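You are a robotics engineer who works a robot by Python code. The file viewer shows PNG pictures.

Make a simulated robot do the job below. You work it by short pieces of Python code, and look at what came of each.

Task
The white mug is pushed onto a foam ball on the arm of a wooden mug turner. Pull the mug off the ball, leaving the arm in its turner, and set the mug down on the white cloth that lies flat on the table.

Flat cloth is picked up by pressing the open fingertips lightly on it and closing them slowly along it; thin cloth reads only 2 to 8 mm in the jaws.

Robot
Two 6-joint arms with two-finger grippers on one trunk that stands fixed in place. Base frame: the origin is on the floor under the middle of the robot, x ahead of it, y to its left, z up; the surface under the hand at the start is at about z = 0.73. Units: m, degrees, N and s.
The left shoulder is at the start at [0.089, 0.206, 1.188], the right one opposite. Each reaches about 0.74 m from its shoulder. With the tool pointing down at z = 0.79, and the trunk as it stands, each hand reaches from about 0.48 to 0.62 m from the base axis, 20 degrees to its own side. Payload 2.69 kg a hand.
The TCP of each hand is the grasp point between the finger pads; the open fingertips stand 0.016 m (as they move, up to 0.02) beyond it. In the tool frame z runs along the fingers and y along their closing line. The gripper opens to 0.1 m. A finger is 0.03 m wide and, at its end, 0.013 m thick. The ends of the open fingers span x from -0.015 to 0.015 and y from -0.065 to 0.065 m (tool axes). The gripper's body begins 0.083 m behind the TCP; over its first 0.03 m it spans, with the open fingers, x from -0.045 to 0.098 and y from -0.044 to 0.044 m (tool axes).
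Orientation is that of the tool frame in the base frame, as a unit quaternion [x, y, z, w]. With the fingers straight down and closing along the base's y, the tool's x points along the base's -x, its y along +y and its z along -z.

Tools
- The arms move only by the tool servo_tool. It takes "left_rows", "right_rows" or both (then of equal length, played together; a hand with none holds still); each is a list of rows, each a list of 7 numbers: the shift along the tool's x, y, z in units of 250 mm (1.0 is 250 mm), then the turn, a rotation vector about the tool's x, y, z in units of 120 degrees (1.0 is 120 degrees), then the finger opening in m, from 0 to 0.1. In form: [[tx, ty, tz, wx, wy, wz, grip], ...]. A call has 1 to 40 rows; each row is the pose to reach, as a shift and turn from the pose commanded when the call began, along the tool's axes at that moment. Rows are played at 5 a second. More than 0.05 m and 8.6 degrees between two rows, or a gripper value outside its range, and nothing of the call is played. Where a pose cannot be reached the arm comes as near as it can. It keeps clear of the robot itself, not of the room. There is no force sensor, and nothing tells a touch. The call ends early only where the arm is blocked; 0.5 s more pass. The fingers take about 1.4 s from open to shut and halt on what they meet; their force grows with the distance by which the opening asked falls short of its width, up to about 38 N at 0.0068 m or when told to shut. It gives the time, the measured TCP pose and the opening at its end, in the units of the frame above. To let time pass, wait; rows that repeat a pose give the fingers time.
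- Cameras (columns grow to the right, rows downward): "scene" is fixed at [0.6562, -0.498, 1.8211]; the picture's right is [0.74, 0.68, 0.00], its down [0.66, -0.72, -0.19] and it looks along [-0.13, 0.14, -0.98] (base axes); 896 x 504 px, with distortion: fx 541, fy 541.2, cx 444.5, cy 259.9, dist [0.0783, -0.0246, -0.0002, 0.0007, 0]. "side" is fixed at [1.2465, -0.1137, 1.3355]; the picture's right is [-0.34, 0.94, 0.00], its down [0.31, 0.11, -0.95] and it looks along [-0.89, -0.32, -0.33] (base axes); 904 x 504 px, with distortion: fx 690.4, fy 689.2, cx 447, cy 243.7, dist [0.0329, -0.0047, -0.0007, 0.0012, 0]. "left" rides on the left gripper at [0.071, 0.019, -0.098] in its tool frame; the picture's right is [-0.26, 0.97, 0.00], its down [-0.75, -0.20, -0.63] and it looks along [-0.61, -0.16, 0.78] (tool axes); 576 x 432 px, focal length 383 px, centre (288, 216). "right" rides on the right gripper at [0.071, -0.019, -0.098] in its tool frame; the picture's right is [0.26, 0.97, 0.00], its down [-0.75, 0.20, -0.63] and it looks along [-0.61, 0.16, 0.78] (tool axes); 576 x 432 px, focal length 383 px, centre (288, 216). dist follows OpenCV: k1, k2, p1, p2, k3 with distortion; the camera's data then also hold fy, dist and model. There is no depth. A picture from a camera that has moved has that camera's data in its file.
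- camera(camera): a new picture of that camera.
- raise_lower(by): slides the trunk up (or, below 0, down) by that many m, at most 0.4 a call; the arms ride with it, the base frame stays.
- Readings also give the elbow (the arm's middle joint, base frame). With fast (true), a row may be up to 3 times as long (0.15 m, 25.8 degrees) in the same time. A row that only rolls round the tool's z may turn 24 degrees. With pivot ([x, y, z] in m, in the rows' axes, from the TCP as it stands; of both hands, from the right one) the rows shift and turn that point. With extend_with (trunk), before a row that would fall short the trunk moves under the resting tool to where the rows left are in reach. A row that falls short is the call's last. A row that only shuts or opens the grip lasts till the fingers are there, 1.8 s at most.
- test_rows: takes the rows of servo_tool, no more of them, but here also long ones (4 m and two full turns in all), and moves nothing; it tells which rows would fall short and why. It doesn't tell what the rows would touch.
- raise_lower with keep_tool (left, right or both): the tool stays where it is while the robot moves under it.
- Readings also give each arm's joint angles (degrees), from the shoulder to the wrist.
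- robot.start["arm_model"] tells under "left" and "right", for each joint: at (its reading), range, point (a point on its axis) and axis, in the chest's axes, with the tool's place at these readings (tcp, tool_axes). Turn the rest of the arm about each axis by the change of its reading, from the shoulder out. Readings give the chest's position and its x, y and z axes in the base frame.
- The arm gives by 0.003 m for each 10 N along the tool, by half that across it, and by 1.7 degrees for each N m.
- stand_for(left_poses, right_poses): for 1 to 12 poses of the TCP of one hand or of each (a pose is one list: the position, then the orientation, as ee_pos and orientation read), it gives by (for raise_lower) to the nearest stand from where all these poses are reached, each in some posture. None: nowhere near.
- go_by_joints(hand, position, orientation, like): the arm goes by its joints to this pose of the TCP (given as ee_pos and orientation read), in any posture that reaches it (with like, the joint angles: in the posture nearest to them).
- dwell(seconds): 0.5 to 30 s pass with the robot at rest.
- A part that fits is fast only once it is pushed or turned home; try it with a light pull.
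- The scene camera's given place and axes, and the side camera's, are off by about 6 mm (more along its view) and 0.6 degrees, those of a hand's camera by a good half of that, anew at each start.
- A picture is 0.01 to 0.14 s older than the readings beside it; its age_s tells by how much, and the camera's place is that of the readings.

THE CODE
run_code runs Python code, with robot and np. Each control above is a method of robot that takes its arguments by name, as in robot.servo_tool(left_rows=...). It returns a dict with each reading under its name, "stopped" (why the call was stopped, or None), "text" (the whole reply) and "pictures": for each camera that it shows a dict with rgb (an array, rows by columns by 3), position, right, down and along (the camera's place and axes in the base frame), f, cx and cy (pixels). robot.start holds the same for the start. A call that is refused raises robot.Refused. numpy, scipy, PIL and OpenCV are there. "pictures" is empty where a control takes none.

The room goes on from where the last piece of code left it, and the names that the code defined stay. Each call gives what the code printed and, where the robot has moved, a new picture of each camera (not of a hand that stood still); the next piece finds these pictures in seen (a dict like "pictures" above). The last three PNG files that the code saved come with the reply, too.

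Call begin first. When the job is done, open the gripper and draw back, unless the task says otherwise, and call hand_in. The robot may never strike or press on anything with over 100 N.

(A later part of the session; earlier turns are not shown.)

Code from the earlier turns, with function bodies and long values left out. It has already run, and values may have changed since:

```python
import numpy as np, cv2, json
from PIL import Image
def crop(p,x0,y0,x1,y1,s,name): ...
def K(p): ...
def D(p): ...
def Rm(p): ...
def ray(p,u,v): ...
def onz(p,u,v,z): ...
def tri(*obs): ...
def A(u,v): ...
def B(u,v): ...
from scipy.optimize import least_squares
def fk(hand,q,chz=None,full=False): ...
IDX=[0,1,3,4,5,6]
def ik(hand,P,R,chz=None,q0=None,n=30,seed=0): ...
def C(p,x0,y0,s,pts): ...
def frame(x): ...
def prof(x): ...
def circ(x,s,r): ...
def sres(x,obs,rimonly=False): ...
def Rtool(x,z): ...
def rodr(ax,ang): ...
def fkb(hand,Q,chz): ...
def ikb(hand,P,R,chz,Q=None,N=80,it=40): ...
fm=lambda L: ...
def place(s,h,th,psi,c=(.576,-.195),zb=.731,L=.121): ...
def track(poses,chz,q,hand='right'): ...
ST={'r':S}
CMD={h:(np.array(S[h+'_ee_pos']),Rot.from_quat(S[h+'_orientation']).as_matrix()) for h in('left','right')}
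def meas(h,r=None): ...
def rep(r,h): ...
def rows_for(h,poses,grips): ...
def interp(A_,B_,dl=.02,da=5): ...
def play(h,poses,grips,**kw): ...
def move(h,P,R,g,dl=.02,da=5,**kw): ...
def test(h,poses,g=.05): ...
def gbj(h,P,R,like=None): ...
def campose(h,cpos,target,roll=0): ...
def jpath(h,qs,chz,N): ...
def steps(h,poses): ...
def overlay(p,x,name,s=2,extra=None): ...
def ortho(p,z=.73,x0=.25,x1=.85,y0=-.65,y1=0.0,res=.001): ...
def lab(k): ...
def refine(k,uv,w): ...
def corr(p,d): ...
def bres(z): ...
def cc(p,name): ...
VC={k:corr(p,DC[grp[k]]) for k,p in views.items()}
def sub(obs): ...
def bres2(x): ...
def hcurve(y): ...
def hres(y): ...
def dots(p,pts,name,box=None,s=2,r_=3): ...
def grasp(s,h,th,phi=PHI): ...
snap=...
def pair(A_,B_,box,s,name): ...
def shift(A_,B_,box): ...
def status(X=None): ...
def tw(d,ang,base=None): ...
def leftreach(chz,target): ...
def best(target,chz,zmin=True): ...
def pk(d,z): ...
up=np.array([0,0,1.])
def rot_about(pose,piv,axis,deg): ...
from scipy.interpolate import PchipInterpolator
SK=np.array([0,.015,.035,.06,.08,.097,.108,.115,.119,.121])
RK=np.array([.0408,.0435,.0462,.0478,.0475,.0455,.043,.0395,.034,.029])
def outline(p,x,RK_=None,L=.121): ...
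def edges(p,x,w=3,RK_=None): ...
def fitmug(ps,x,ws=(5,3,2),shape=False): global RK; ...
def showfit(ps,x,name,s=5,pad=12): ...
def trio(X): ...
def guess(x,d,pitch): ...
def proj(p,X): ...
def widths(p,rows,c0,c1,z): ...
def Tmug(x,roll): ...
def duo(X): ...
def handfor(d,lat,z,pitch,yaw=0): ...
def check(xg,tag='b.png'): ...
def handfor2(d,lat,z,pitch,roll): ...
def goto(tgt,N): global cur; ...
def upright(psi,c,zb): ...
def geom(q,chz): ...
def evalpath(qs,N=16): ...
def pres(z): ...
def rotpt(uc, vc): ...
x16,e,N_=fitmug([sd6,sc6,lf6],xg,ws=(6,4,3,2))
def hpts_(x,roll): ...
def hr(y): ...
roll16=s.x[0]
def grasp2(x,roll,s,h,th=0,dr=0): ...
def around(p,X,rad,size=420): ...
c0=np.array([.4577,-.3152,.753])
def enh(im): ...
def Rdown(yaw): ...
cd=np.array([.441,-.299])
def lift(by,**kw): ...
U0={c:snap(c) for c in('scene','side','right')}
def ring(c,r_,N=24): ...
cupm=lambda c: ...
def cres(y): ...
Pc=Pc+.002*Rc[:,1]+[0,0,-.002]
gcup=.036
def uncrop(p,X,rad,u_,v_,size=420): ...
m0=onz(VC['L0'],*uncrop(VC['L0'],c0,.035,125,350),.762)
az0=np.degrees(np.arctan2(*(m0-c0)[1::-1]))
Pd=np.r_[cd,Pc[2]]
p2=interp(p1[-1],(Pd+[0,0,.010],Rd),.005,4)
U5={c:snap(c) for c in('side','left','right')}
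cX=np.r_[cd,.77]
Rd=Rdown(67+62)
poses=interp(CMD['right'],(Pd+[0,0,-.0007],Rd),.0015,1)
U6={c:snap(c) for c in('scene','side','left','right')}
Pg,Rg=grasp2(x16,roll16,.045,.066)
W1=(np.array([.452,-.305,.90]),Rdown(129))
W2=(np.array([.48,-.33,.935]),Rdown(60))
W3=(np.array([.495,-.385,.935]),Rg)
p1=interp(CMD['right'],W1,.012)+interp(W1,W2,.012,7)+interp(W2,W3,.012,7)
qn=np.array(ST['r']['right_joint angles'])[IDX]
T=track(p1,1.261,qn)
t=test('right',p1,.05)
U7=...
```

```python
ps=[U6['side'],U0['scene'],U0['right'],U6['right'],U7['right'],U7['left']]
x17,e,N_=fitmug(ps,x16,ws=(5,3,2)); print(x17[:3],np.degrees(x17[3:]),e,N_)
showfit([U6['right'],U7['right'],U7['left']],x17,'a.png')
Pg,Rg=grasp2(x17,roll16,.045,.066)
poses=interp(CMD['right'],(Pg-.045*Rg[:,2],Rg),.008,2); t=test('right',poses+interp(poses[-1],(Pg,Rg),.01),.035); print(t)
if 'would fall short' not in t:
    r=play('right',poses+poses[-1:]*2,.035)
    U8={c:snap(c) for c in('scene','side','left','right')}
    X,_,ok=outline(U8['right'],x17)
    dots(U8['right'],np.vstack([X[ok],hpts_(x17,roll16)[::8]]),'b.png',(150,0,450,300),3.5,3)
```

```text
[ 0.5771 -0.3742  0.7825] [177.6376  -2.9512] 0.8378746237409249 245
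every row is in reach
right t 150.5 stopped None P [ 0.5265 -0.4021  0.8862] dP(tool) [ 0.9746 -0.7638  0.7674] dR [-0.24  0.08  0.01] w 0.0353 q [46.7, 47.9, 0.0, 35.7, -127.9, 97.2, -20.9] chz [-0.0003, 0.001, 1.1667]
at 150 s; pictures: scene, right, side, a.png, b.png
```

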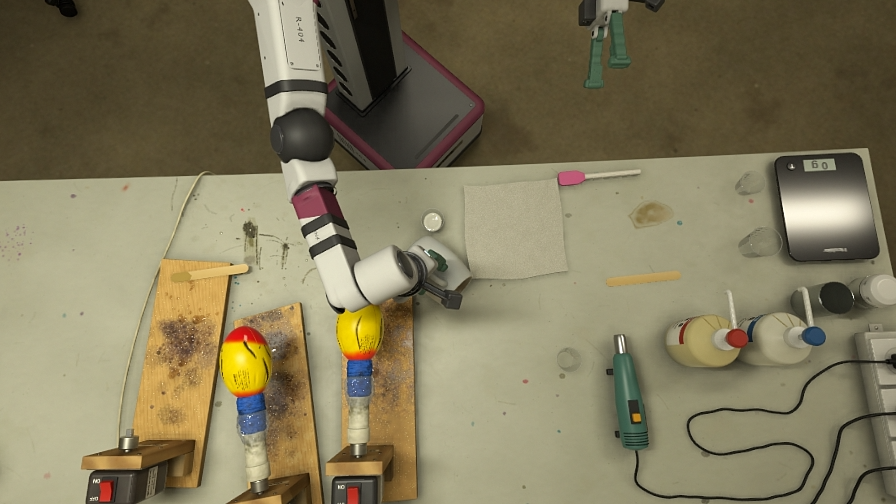

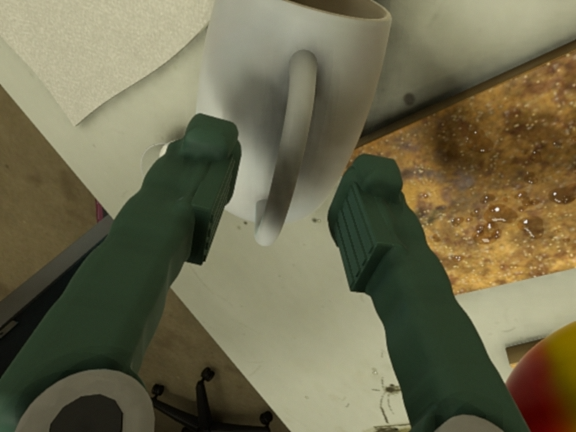

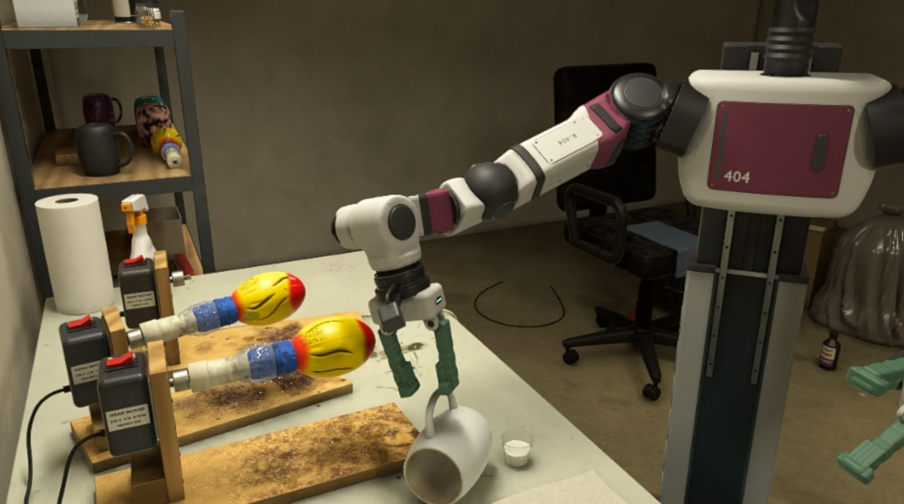

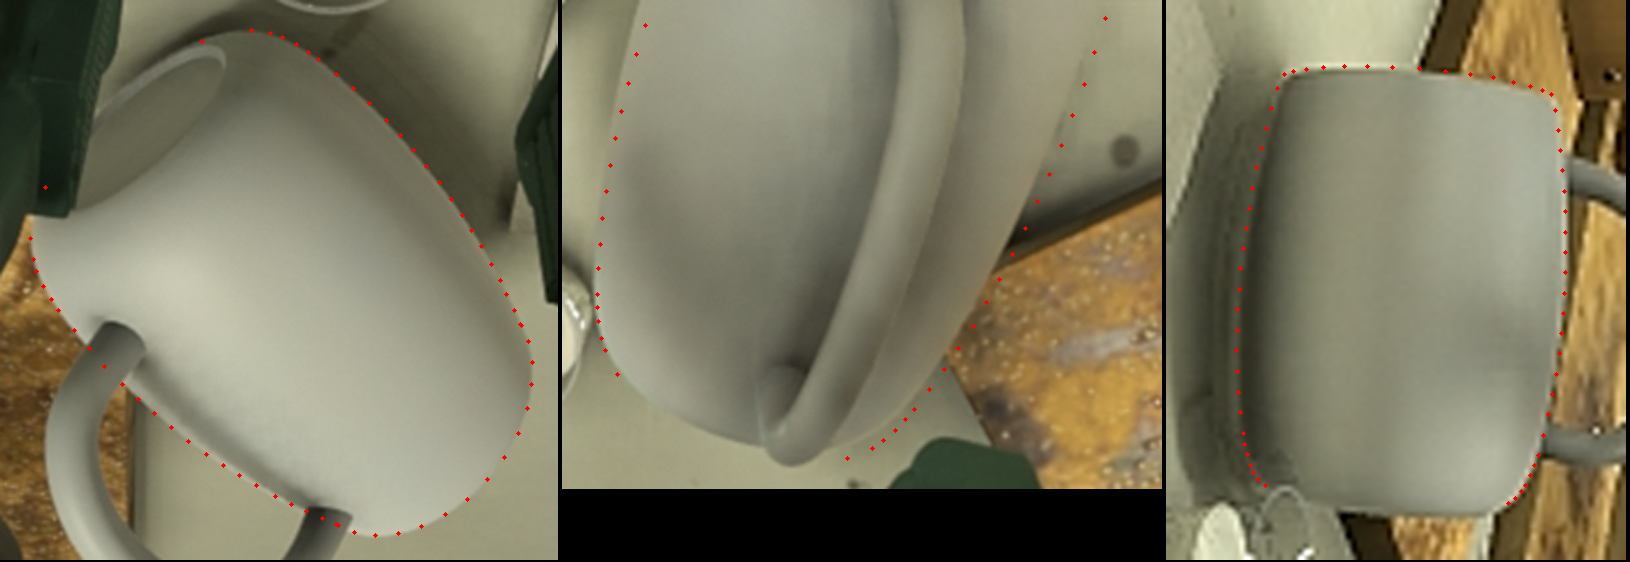

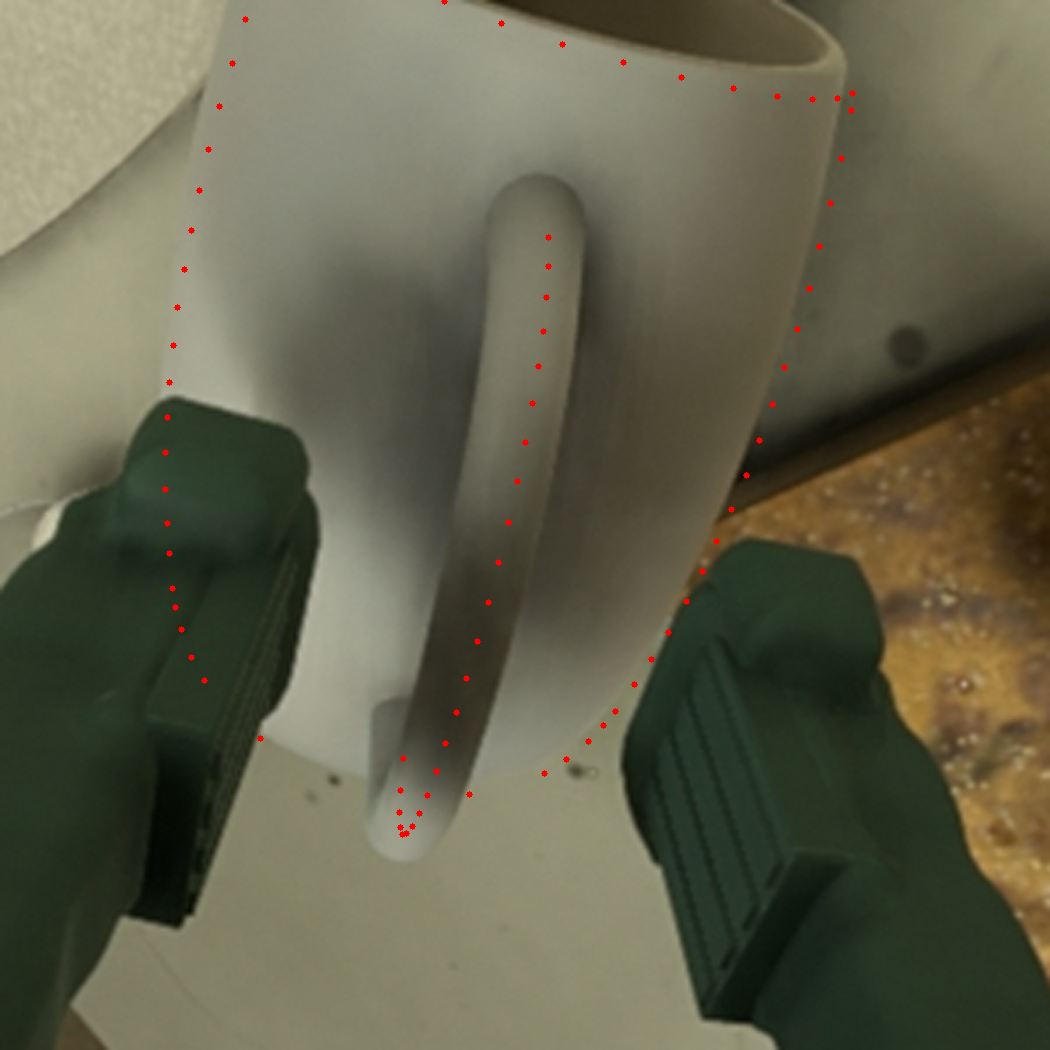

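```python
def silres(x,obs):
    o_,a_,n_,u_=frame(x); f=PchipInterpolator(SK,RK); s=np.linspace(0,.121,243); rr_=f(s); g=f(s,1); out=[]
    for p,uu,vv in obs:
        c,d=ray(p,uu,vv); t=np.linspace(-.1,.1,401)+(o_+.06*a_-c)@d; X=c+np.outer(t,d)-o_; ss=X@a_; rr=np.linalg.norm(X-np.outer(ss,a_),axis=1)
        out.append(np.maximum((rr-np.interp(ss,s,rr_))/np.sqrt(1+np.minimum(np.interp(ss,s,g)**2,9)),np.maximum(-ss,ss-.121)).min())
    return np.array(out)
def curveres(pts,obs):
    out=[]
    for p,uu,vv in obs:
        c,d=ray(p,uu,vv); w=pts-c; out.append(np.linalg.norm(w-np.outer(w@d,d),axis=1).min())
    return np.array(out)
p8=U8['right']
so=C(p8,150,0,3.5,[(228,20),(205,90),(182,220),(163,380),(841,95),(815,220),(790,320),(745,450),(715,520),(670,620),(600,715),(520,770),(300,762)])
ro=C(p8,150,0,3.5,[(500,12),(600,45),(720,73),(800,82),(843,65)])
ho=C(p8,150,0,3.5,[(537,220),(530,350),(505,480),(475,610),(440,740),(410,820)])
def f(y):
    x=y[:5]; return np.r_[silres(x,so),curveres(circ(x,0,.0408),ro),curveres(hpts_(x,y[5]),ho),(y[3:5]-x17[3:5])*.03,(y[5]-roll16)*.0001]*1000
s=least_squares(f,np.r_[x17,roll16],x_scale=[.001]*3+[.01,.01,1],diff_step=1e-4); x18=s.x[:5]; roll18=s.x[5]; print(x18[:3],np.degrees(x18[3:]),roll18,s.fun.round(1))
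Pm_,Rm_=meas('right'); off=CMD['right'][0]-Pm_
Pg,Rg=grasp2(x18,roll18,.0455,.066); print(Rg.T@(Pg-Pm_))
Pg=Pg+off*.5
poses=interp(CMD['right'],(Pg-.007*Rg[:,2],Rg),.004,2)
r=play('right',poses+poses[-1:]*2,.030)
U9={c:snap(c) for c in('scene','side','left','right')}
hc=Pg
Image.fromarray(np.hstack([around(U9['side'],hc,.06,650),np.rot90(around(U9['left'],hc,.06,650))])).save('a.png')
crop(U9['right'],150,0,450,330,3,'b.png')
```

```text
[ 0.5783 -0.3722  0.7832] [178.1223  -3.228 ] 16.55283375387685 [ 0.1  0.5 -0.2 -0.4 -0.1  0.2  0.2 -0.  -0.2  0.7 -0.1 -0.7  0.6  0.1
  0.1  0.2  0.1  0.3  0.5  0.1  0.2  0.2  0.2  0.3  0.3 -0.1  0. ]
[-0.0006 -0.0002  0.0444]
right t 152.9 stopped None P [ 0.5282 -0.3923  0.8501] dP(tool) [0.3937 0.6536 0.4518] dR [-0.27  0.09 -0.04] w 0.0299 q [45.9, 44.7, 0.0, 31.2, -129.1, 91.7, -23.6] chz [-0.0001, 0.001, 1.1667]
at 153 s; pictures: scene, right, side, a.png, b.png
```

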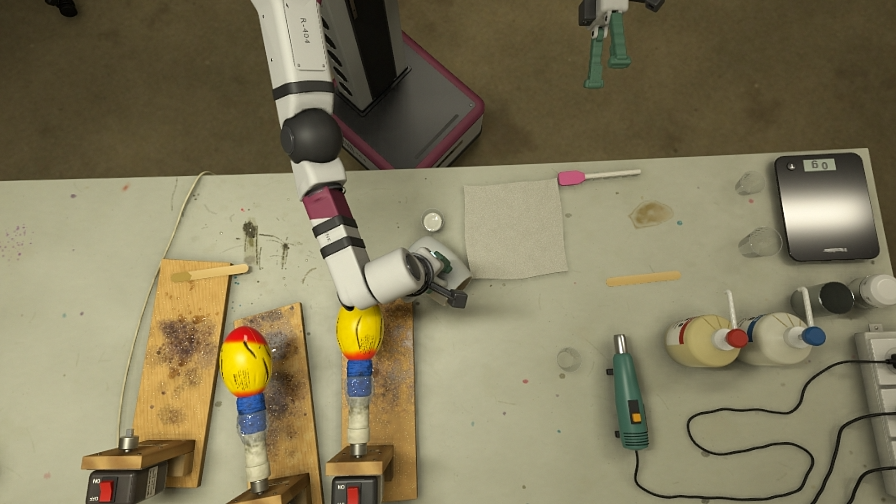

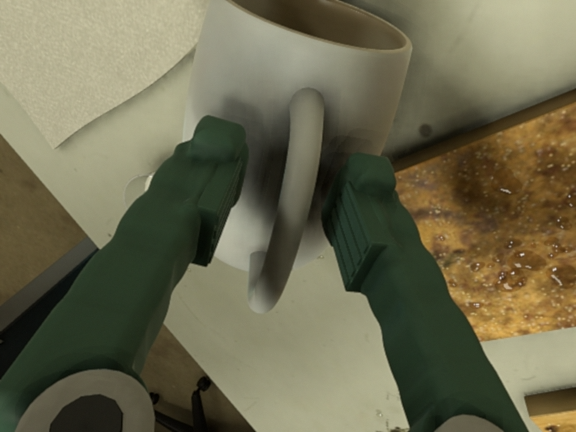

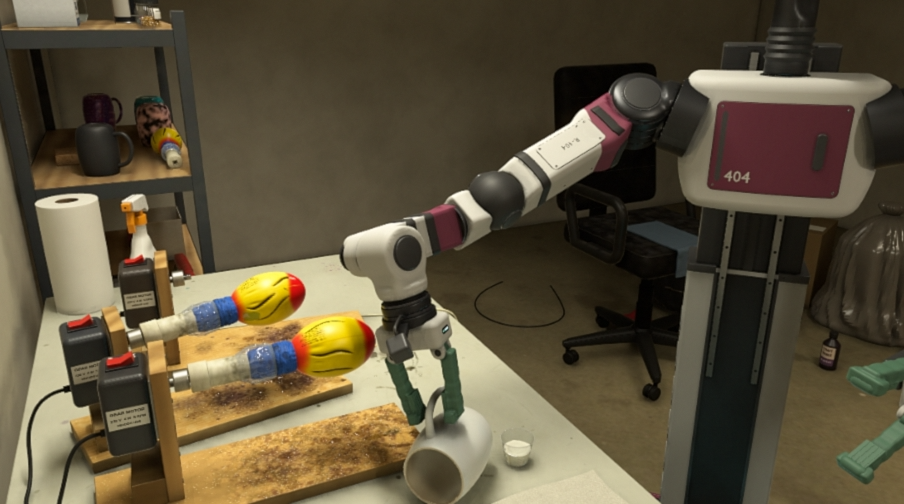

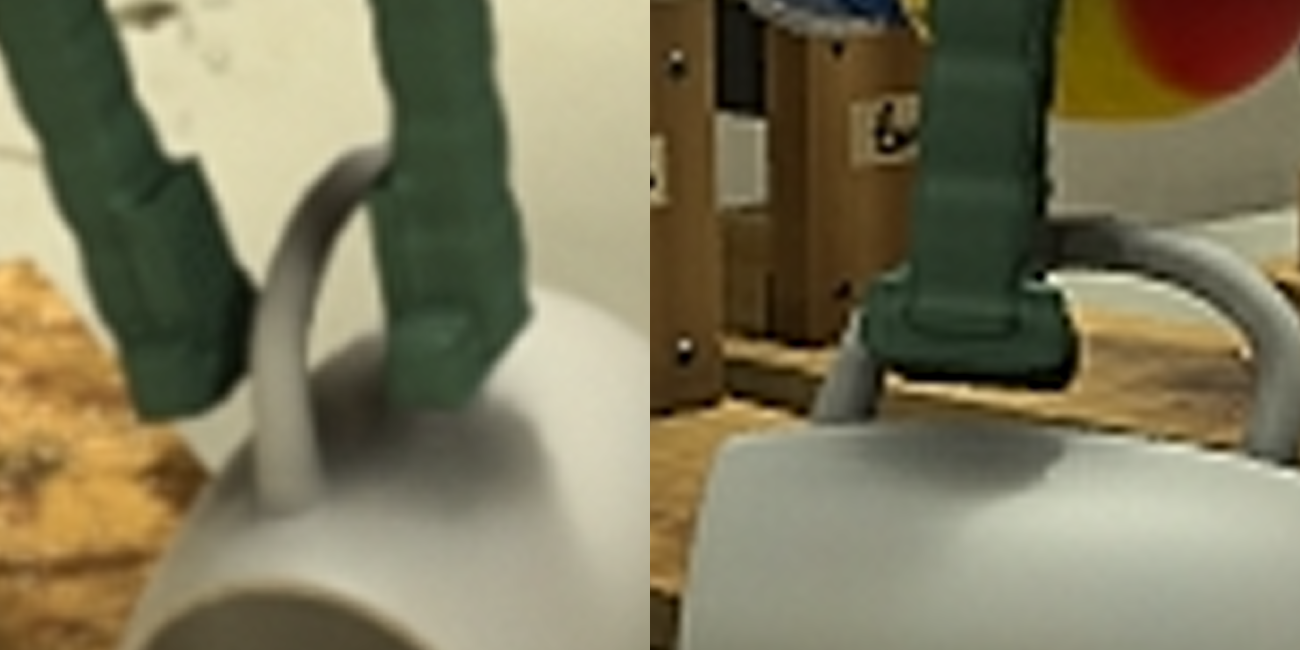

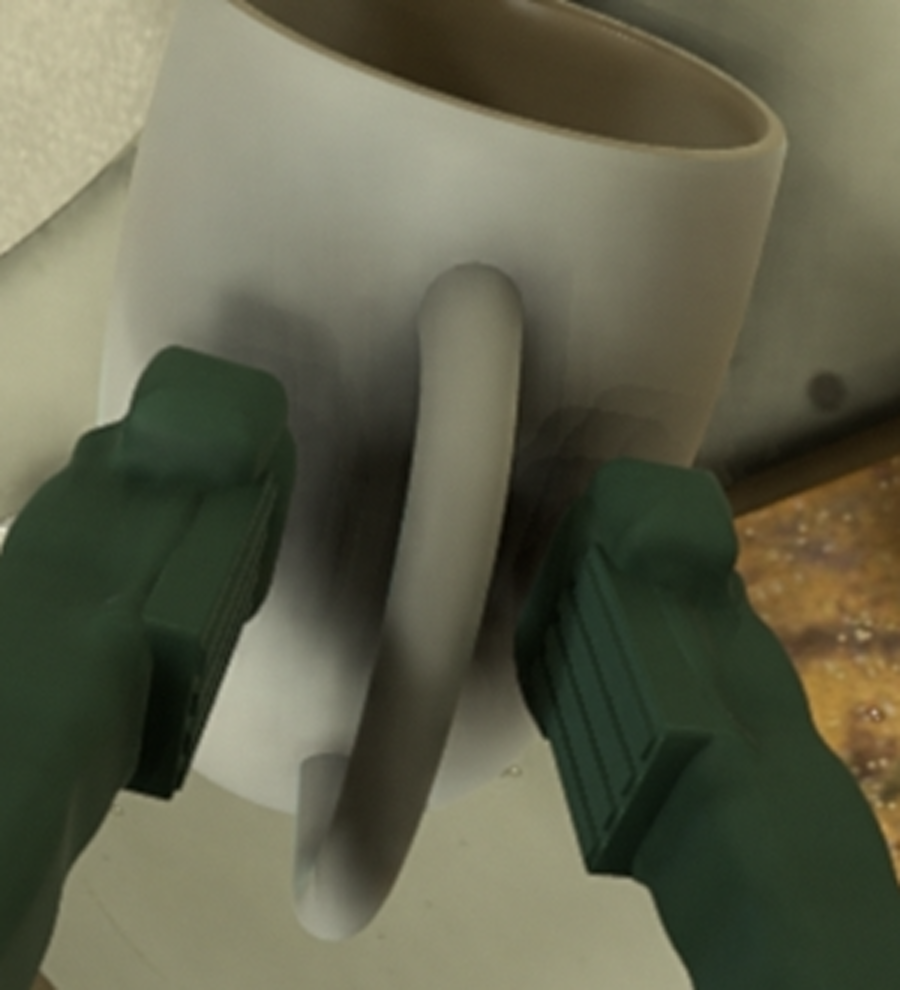

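```python
P,R=CMD['right']; Pq=P+R@np.array([-.003,0,.0085])
poses=interp((P,R),(Pq,R),.002)
r=play('right',poses+poses[-1:]*2,.030)
r=play('right',[(Pq,R)]*6,[.020,.015,.011,.007,.003,0.0])
r=play('right',[(Pq,R)]*2,0.0)
U10={c:snap(c) for c in('scene','side','left','right')}
Image.fromarray(np.hstack([around(U10['side'],hc,.06,650),np.rot90(around(U10['left'],hc,.06,650))])).save('a.png')
crop(U10['right'],150,0,450,350,3,'b.png')
```

```text
right t 154.4 stopped None P [ 0.525  -0.3885  0.8404] dP(tool) [-0.4701 -0.1806  2.1078] dR [-0.27  0.09 -0.04] w 0.0299 q [44.4, 44.2, 0.0, 32.5, -128.7, 91.0, -23.1] chz [-0.0001, 0.001, 1.1667]
right t 156.6 stopped None P [ 0.5249 -0.3881  0.8406] dP(tool) [-0.5717 -0.6194  2.0233] dR [-0.27 -0.02 -0.02] w 0.0 q [44.4, 44.1, 0.0, 32.6, -128.7, 91.1, -23.0] chz [-0.0001, 0.001, 1.1667]
right t 157.1 stopped None P [ 0.525  -0.3881  0.8407] dP(tool) [-0.4662 -0.6494  1.9339] dR [-0.16 -0.03 -0.02] w 0.0 q [44.4, 44.1, 0.0, 32.6, -128.7, 91.1, -23.0] chz [-0.0001, 0.001, 1.1667]
at 157 s; pictures: scene, right, side, a.png, b.png
```

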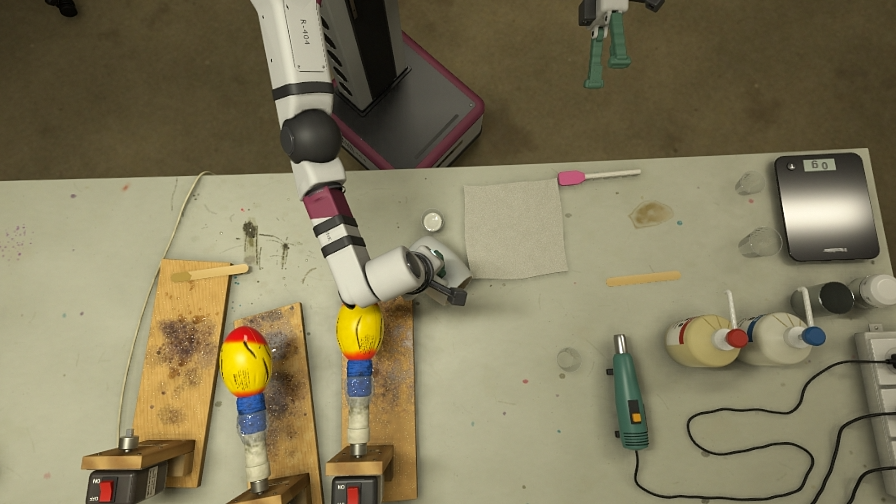

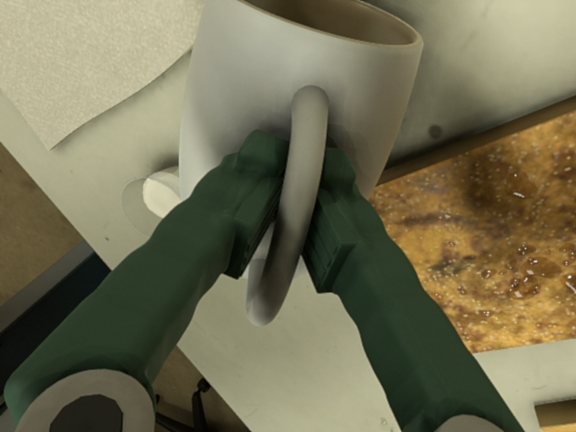

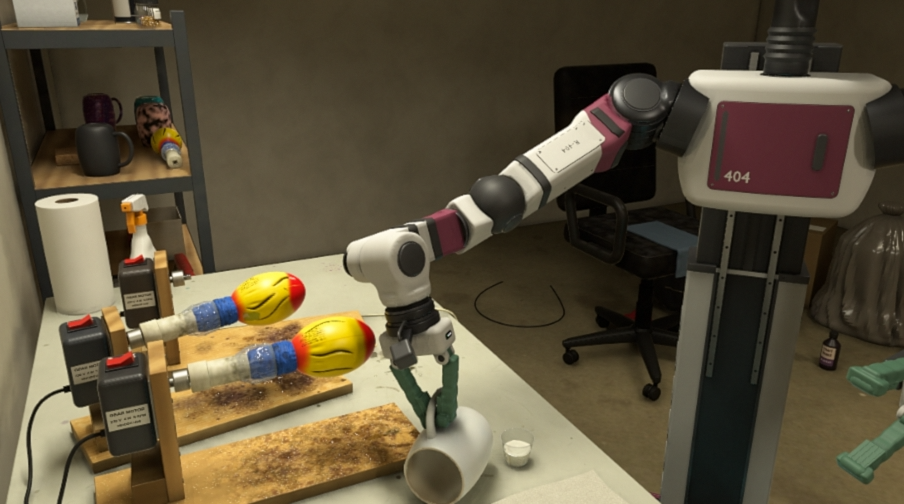

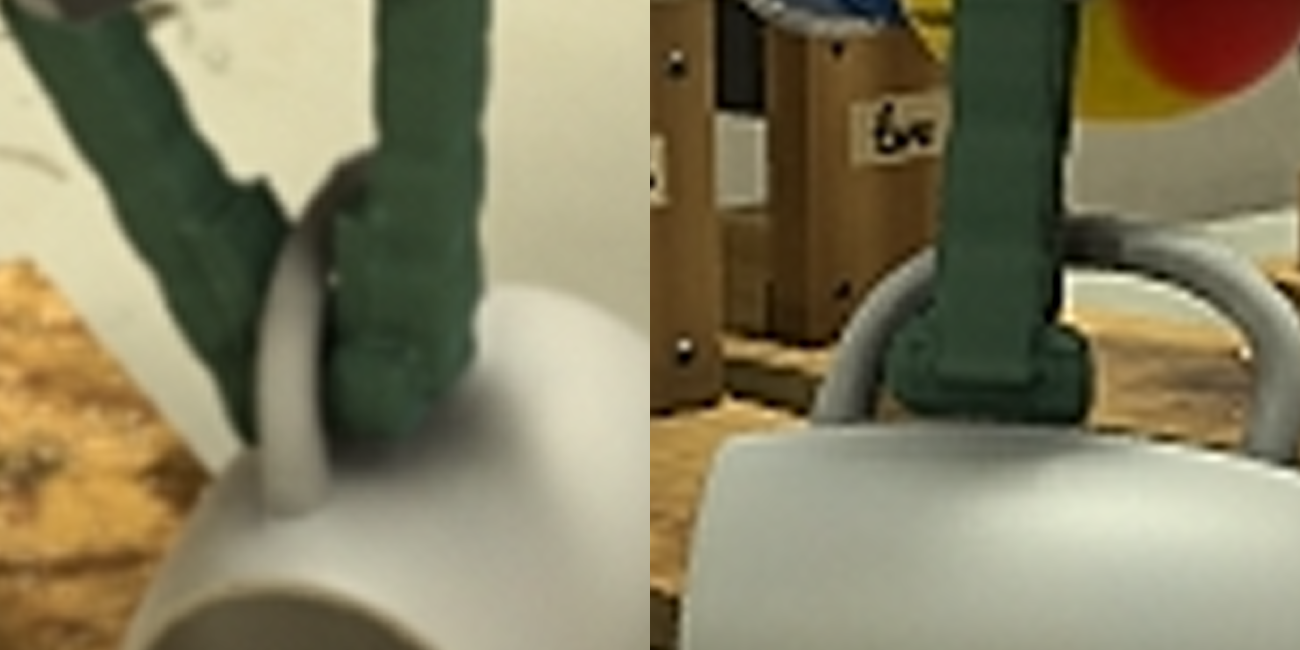

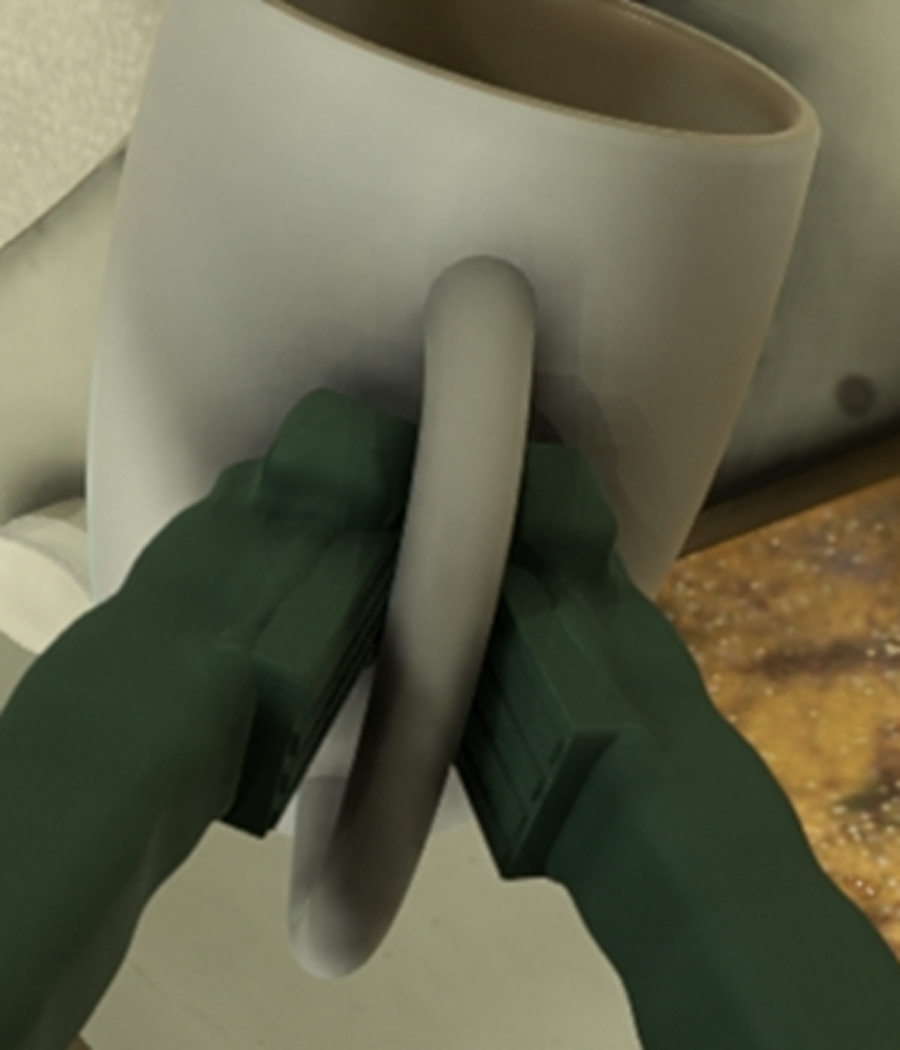

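```python
rimT=np.array([.0485,0,.0645]); axT=np.array([-1.,0,0])
fP=PchipInterpolator(SK,RK); ssP=np.linspace(0,.121,60); tP=np.linspace(0,2*np.pi,48,endpoint=False)
def mugcloud(rimT,axT):
    e1=np.cross(axT,[0,1.,0]); e1/=np.linalg.norm(e1); e2=np.cross(axT,e1)
    return np.vstack([rimT+s*axT+fP(s)*(np.outer(np.cos(tP),e1)+np.outer(np.sin(tP),e2)) for s in ssP])
MC=mugcloud(rimT,axT)
H0=CMD['right']; W0=H0[0]+MC@H0[1].T; z0=W0[:,2].min(); print('lowest now',z0)
ah_=H0[1][:,0].copy(); ah_[2]=0; ah_/=np.linalg.norm(ah_); yax=np.cross(ah_,up)   # +deg raises the rim
bpt=H0[0]+H0[1]@(rimT+.115*axT); bpt[2]=z0
def tip(beta,dx,dz,unroll=0):
    c=H0[0]+H0[1]@rimT; P,R=rot_about(H0,c,H0[1][:,0],unroll); P,R=rot_about((P,R),bpt,yax,beta)
    P=P+dx*ah_; P[2]+=z0-(P+MC@R.T)[:,2].min()+dz; return P,R
su=-1 if abs(tip(0,0,0,-16)[1][2,1])<abs(tip(0,0,0,16)[1][2,1]) else 1
poses=[tip(35*t,.026*t,.003*min(1,3*t),su*6*t) for t in np.linspace(0,1,19)[1:]]
cupc=np.array([.4405,-.298])
for P,R in poses[2::3]:
    W=P+MC@R.T; m=W[:,2]<.773; print(P,'cup gap %.3f'%(np.linalg.norm(W[m,:2]-cupc,axis=1).min()-.024),'board gap %.3f'%np.linalg.norm(W-[.492,-.407,.75],axis=1).min())
t=test('right',poses,0.); print(t,steps('right',poses))
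if 'would fall short' not in t:
    r=play('right',poses+poses[-1:],0.0)
    U11={c:snap(c) for c in('scene','side','left','right')}
    hc=CMD['right'][0]+CMD['right'][1]@np.array([0,0,.04])
    Image.fromarray(np.hstack([around(U11['side'],hc,.11,650),np.rot90(around(U11['left'],hc,.11,650))])).save('a.png')
```

```text
lowest now 0.7317560044840389
[ 0.5181 -0.388   0.8466] cup gap 0.015 board gap 0.001
[ 0.5103 -0.3866  0.8516] cup gap 0.015 board gap 0.004
[ 0.502  -0.3853  0.8545] cup gap 0.015 board gap 0.004
[ 0.4934 -0.3839  0.8565] cup gap 0.014 board gap 0.004
[ 0.4846 -0.3825  0.8574] cup gap 0.014 board gap 0.004
[ 0.4758 -0.3811  0.8573] cup gap 0.013 board gap 0.005
every row is in reach (np.float64(0.0031638413051571345), np.float64(1.972806286583679))
right t 161.2 stopped None P [ 0.477  -0.3803  0.8569] dP(tool) [ 0.7236 -0.6281  1.1779] dR [-0.05  0.07 -0.06] w 0.0 q [4.2, 55.3, 0.0, 88.9, -113.5, 55.3, -4.8] chz [0.0022, -0.0006, 1.1666]
at 161 s; pictures: scene, right, side, a.png
```

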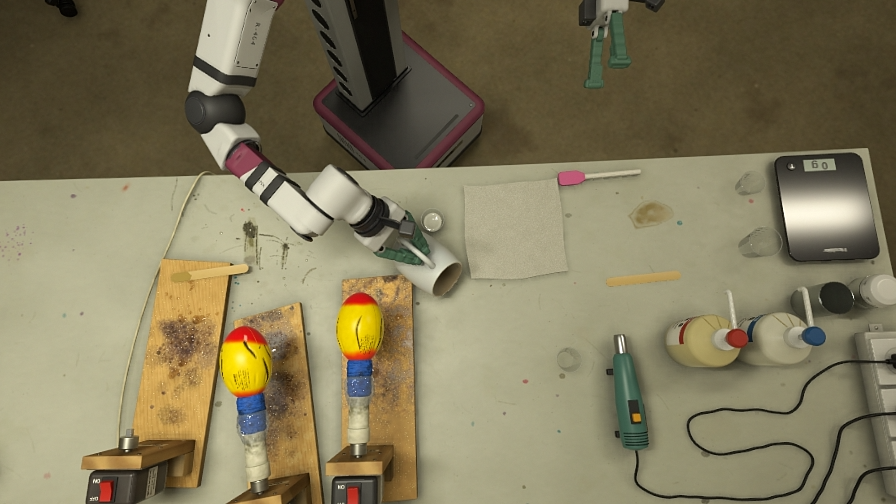

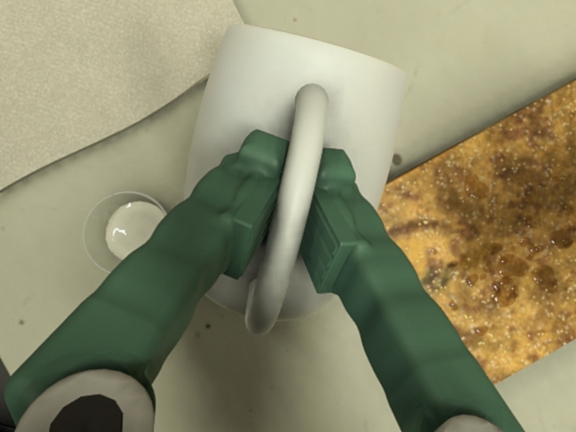

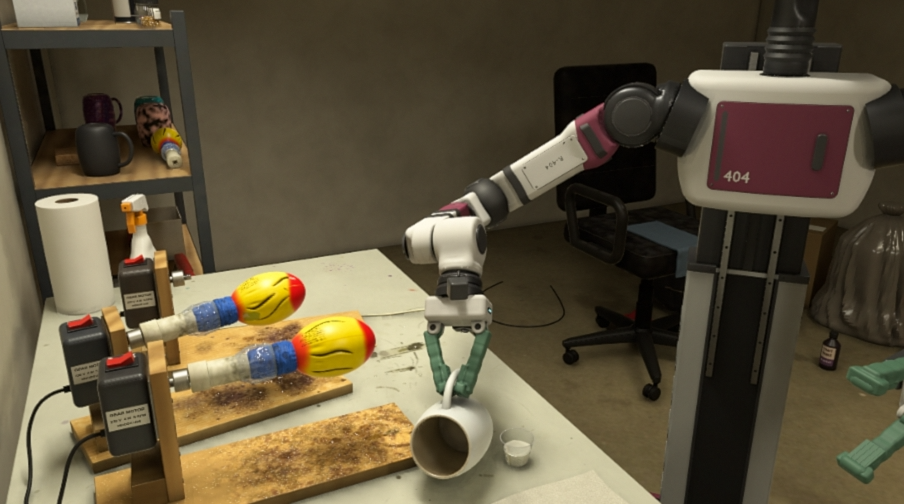

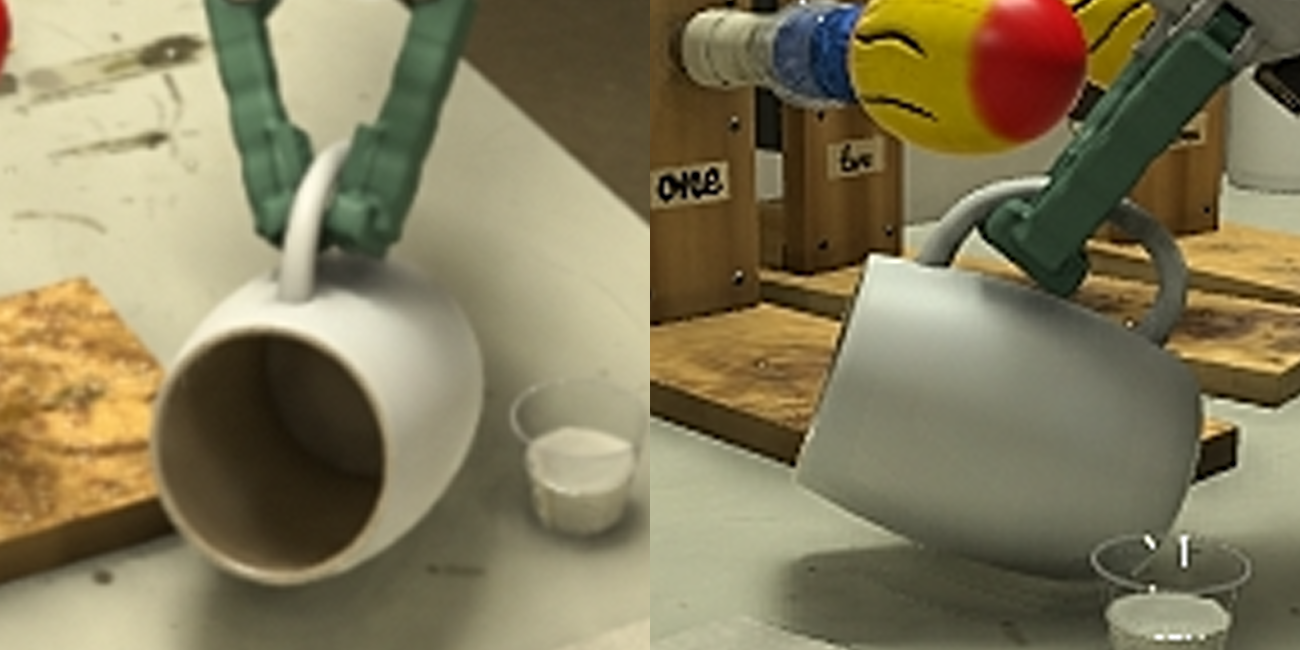

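```python
def Rpy(pitch,yaw):  # pitch 0 = down, 90 = level
    d=np.array([np.cos(np.radians(yaw)),np.sin(np.radians(yaw)),0]); p=np.radians(pitch)
    return Rtool(np.cos(p)*d+np.sin(p)*up,np.sin(p)*d-np.cos(p)*up)
P,R=CMD['right']; print(R)
Wa=(P+[.008,0,.022],R); Wb=(np.array([.492,-.355,.885]),Rpy(62,0))
poses=interp(CMD['right'],Wa,.004)+interp(Wa,Wb,.004,2)
qn=np.array(ST['r']['right_joint angles'])[IDX]
Wc=(np.array([.505,-.27,.875]),Rpy(85,8)); Wd=(np.array([.52,-.205,.862]),Rpy(90,15)); We=(np.array([.495,-.21,.808]),Rpy(90,15))
for chz in [1.167,1.2]:
    T=track(poses+interp(Wb,Wc,.01,3)+interp(Wc,Wd,.01,3)+interp(Wd,We,.01,3),chz,qn); print(''.join('.' if e<5e-4 else 'X' for q,e in T),fm([q for q,e in T][::4]))
t=test('right',poses,0.); print(t)
if 'would fall short' not in t:
    r=play('right',poses+poses[-1:]*2,0.0)
    U12={c:snap(c) for c in('scene','side','left','right')}
    hc=CMD['right'][0]+CMD['right'][1]@np.array([0,0,.04])
    Image.fromarray(np.hstack([around(U12['side'],hc,.11,650),np.rot90(around(U12['left'],hc,.11,650))])).save('a.png')
```

```text
[[ 0.7851  0.0811  0.614 ]
 [-0.0257 -0.9863  0.1631]
 [ 0.6188 -0.1439 -0.7723]]
......................................... [[4, 56, 89, -113, 56, -4], [6, 57, 89, -112, 57, -3], [4, 57, 94, -117, 52, 2], [1, 55, 100, -127, 45, 8], [-2, 53, 104, -139, 39, 16], [-4, 46, 106, -149, 31, 17], [-6, 34, 100, -141, 16, -5], [-5, 12, 89, -69, 11, -100], [-3, 5, 85, -61, 16, -115], [-3, 1, 80, -51, 21, -129], [-5, 0, 75, -41, 26, -142]]
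......................................... [[4, 51, 85, -115, 53, -10], [5, 53, 85, -114, 55, -8], [3, 52, 90, -119, 49, -4], [0, 50, 95, -128, 41, 2], [-3, 47, 99, -139, 35, 8], [-5, 40, 99, -145, 25, 6], [-6, 22, 87, -96, 9, -62], [-5, 7, 83, -51, 13, -123], [-2, 3, 78, -47, 19, -132], [-2, 0, 73, -40, 24, -142], [-2, 0, 65, -32, 31, -152]]
every row is in reach
right t 165.6 stopped None P [ 0.4931 -0.3555  0.8851] dP(tool) [0.6047 0.5    0.9243] dR [-0.02  0.01  0.26] w 0.0 q [-2.8, 50.7, 0.0, 106.4, -146.4, 37.4, 20.0] chz [0.0022, -0.0006, 1.1666]
at 166 s; pictures: scene, right, side, a.png
```

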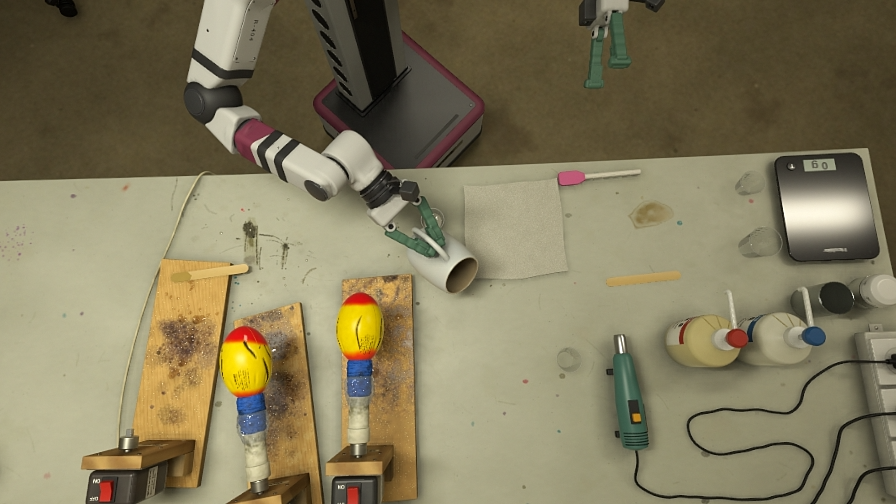

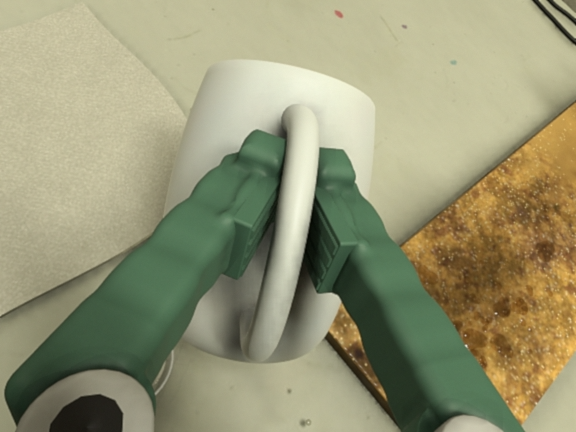

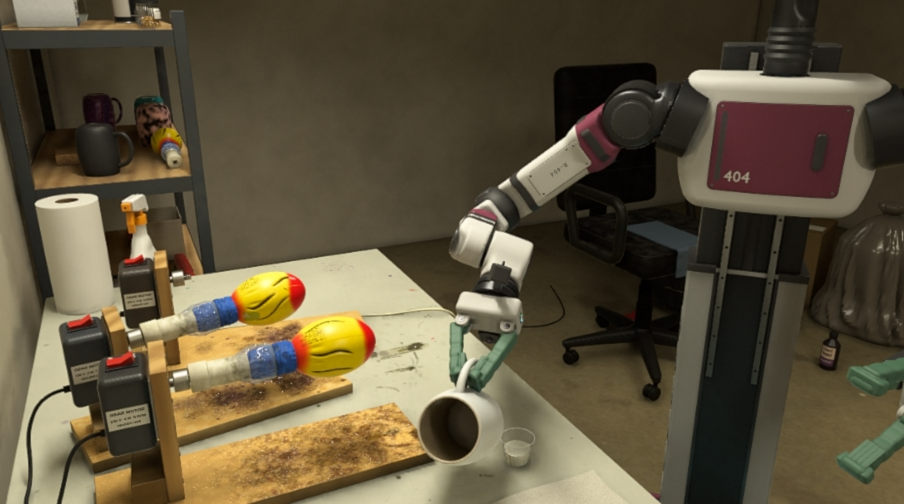

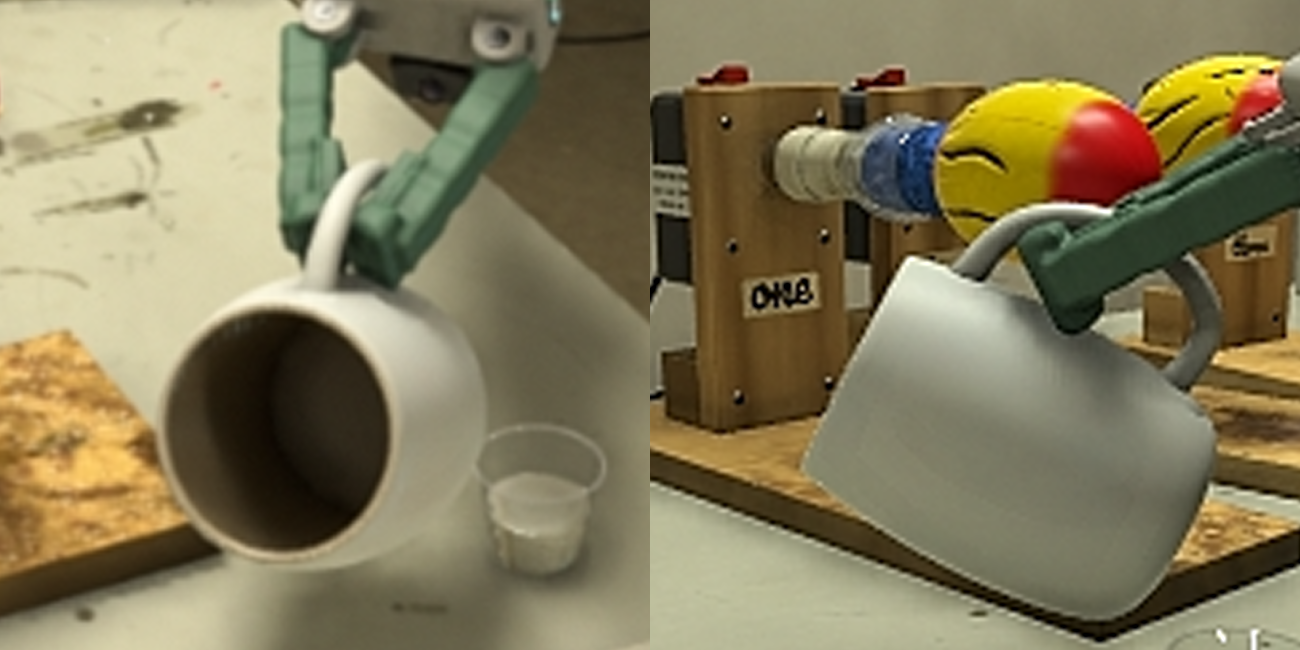

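```python
def mugguess(P,R,rimT,axT):
    o_=P+R@rimT; a_=R@axT; return np.r_[o_,np.arctan2(a_[1],a_[0])%(2*np.pi),np.arcsin(a_[2])]
rimc=tri((U12['side'],*uncrop(U12['side'],hc,.11,272,435,650)),(U12['scene'],461.5,275.5)); print(rimc)
x20,e,N_=fitmug([U12['side'],U12['scene'],U12['left']],np.r_[rimc[0],np.pi,np.radians(-27)],ws=(6,4,3,2)); print(x20[:3],np.degrees(x20[3:]),e,N_)
showfit([U12['side'],U12['scene'],U12['left']],x20,'a.png')
P,R=meas('right'); o20,M20=Tmug(x20,0)
def inmug(X,x): 
    o_,M=Tmug(x,0); return (np.atleast_2d(X)-o_)@M
print('TCP, bar centre, bar ends in mug (s,lat,h)',inmug([P,P+R@[0,0,.01],P+R@[.015,0,.01],P+R@[-.015,0,.01]],x20))
```

```text
(array([ 0.5709, -0.3569,  0.8517]), [0.001, 0.001])
[ 0.5695 -0.3581  0.85  ] [178.1131 -25.4843] 0.5057221243243721 141
TCP, bar centre, bar ends in mug (s,lat,h) [[ 0.0539 -0.0001  0.0645]
 [ 0.0479 -0.0004  0.0565]
 [ 0.0359 -0.0005  0.0654]
 [ 0.06   -0.0002  0.0475]]
at 166 s; pictures: a.png
```

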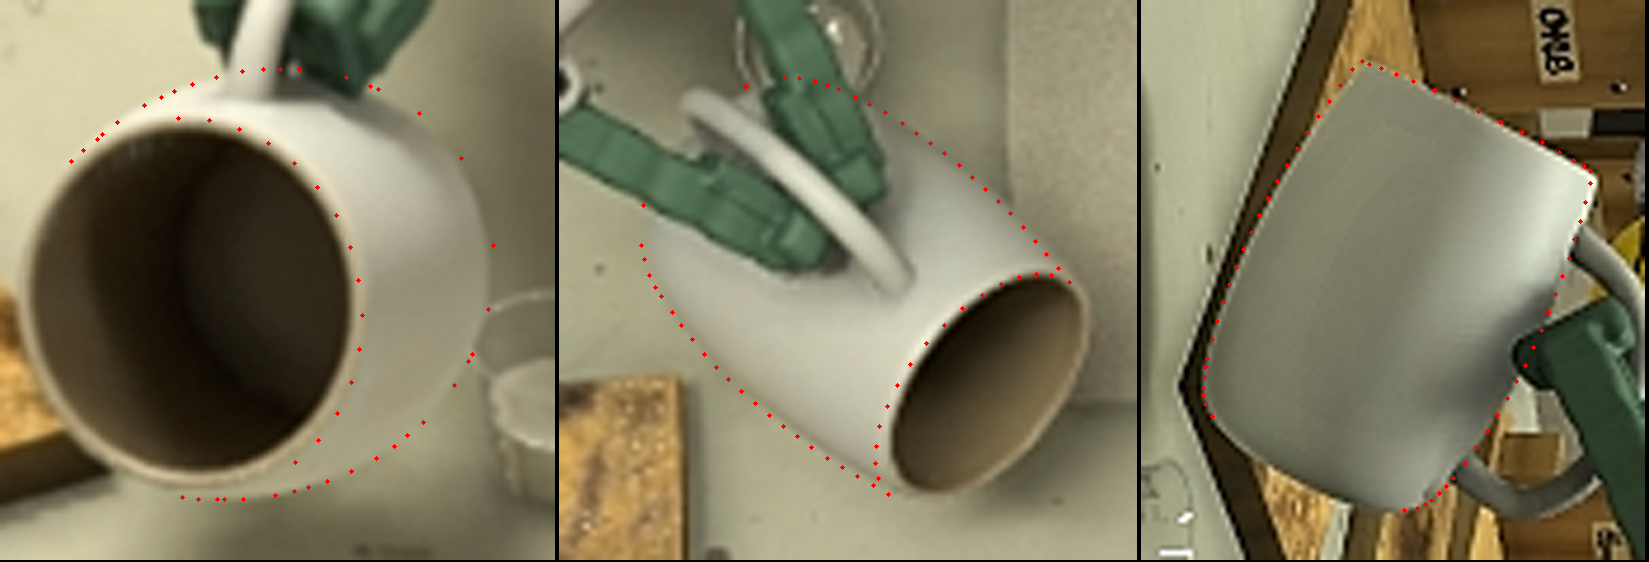

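```python
P,R=CMD['right']; Pm_,Rm_=meas('right')
HT=np.array([.012,0,.002]); Hm=inmug(Pm_+Rm_@HT,x20)[0]; print('hook in mug',Hm)
yaw=15.; dV=np.array([np.cos(np.radians(yaw)),np.sin(np.radians(yaw)),0]); ZC=.736; cfin=np.array([.570,-.190,0])
prof2=np.c_[np.r_[ssP,.121],-np.r_[fP(ssP),0]]
def w2(pt,b):  # mug (s,h) -> (forward, up) for mug raised by b
    b=np.radians(b); return np.stack([-pt[...,0]*np.cos(b)-pt[...,1]*np.sin(b),-pt[...,0]*np.sin(b)+pt[...,1]*np.cos(b)],-1)
Bs=np.linspace(90,20,141); ox=0.; ORG={}
for i,b in enumerate(Bs):
    q=w2(prof2[:-1],b); k=q[:,1].argmin()
    if i: ox+=w2(prof2[k],Bs[i-1])[0]-q[k,0]
    ORG[b]=np.array([ox,-q[k,1]])
def hookpos(b,hm=None):
    hm=Hm[[0,2]] if hm is None else np.array(hm)
    org=np.array([np.interp(b,Bs[::-1],[ORG[k][j] for k in Bs[::-1]]) for j in(0,1)]); h=org+w2(hm,b)
    return cfin+h[0]*dV+(ZC+h[1])*up
def handat(Hw,pitch):
    R=Rpy(pitch,yaw); return Hw-R@HT,R
for b in [25.5,35,45,55,65,75,90]: print(b,hookpos(b))
Wa=(P+[.065,0,.015],R); Wb=handat(hookpos(25.5)+[0,0,.018],62)
poses=interp(CMD['right'],Wa,.008)+interp(Wa,Wb,.009,2)
roll=[handat(hookpos(b),62+(b-25.5)/64.5*23) for b in np.linspace(25.5,90,14)]
T=track(poses+roll,1.167,np.array(ST['r']['right_joint angles'])[IDX]); print(''.join('.' if e<5e-4 else 'X' for q,e in T),fm([q for q,e in T][::3]))
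t=test('right',poses,0.); print(t,len(poses))
if 'would fall short' not in t:
    r=play('right',poses+poses[-1:]*3,0.0)
    r=robot.dwell(seconds=1.5); ST['r']=r
    U13={c:snap(c) for c in('scene','side','left','right')}
```

```text
hook in mug [ 0.043  -0.0003  0.07  ]
25.5 [ 0.6278 -0.1745  0.8662]
35 [ 0.6068 -0.1801  0.8675]
45 [ 0.5848 -0.186   0.8652]
55 [ 0.5634 -0.1918  0.8594]
65 [ 0.5434 -0.1971  0.8499]
75 [ 0.5252 -0.202   0.8376]
90 [ 0.5023 -0.2081  0.814 ]
............................................. [[-1, 50, 105, -145, 38, 18], [3, 48, 101, -143, 39, 14], [7, 46, 96, -142, 40, 11], [11, 44, 93, -142, 41, 7], [12, 40, 93, -143, 42, 4], [14, 36, 92, -144, 43, 1], [16, 32, 91, -145, 44, -2], [18, 28, 89, -146, 44, -6], [20, 24, 87, -147, 44, -9], [22, 21, 84, -148, 44, -12], [24, 17, 81, -148, 43, -15], [17, 17, 82, -144, 36, -21], [9, 16, 86, -135, 27, -30], [2, 12, 83, -109, 18, -62], [-3, 4, 79, -69, 17, -110]]
every row is in reach 31
right t 172.5 stopped None P [ 0.6217 -0.1754  0.8746] dP(tool) [ 0.6286 -0.7216  1.1211] dR [ 0.17 -0.1  -0.31] w 0.0 q [23.9, 17.2, 0.0, 80.4, -148.3, 43.1, -15.6] chz [0.0023, -0.0003, 1.1666]
at 174 s; pictures: scene, right, side
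```

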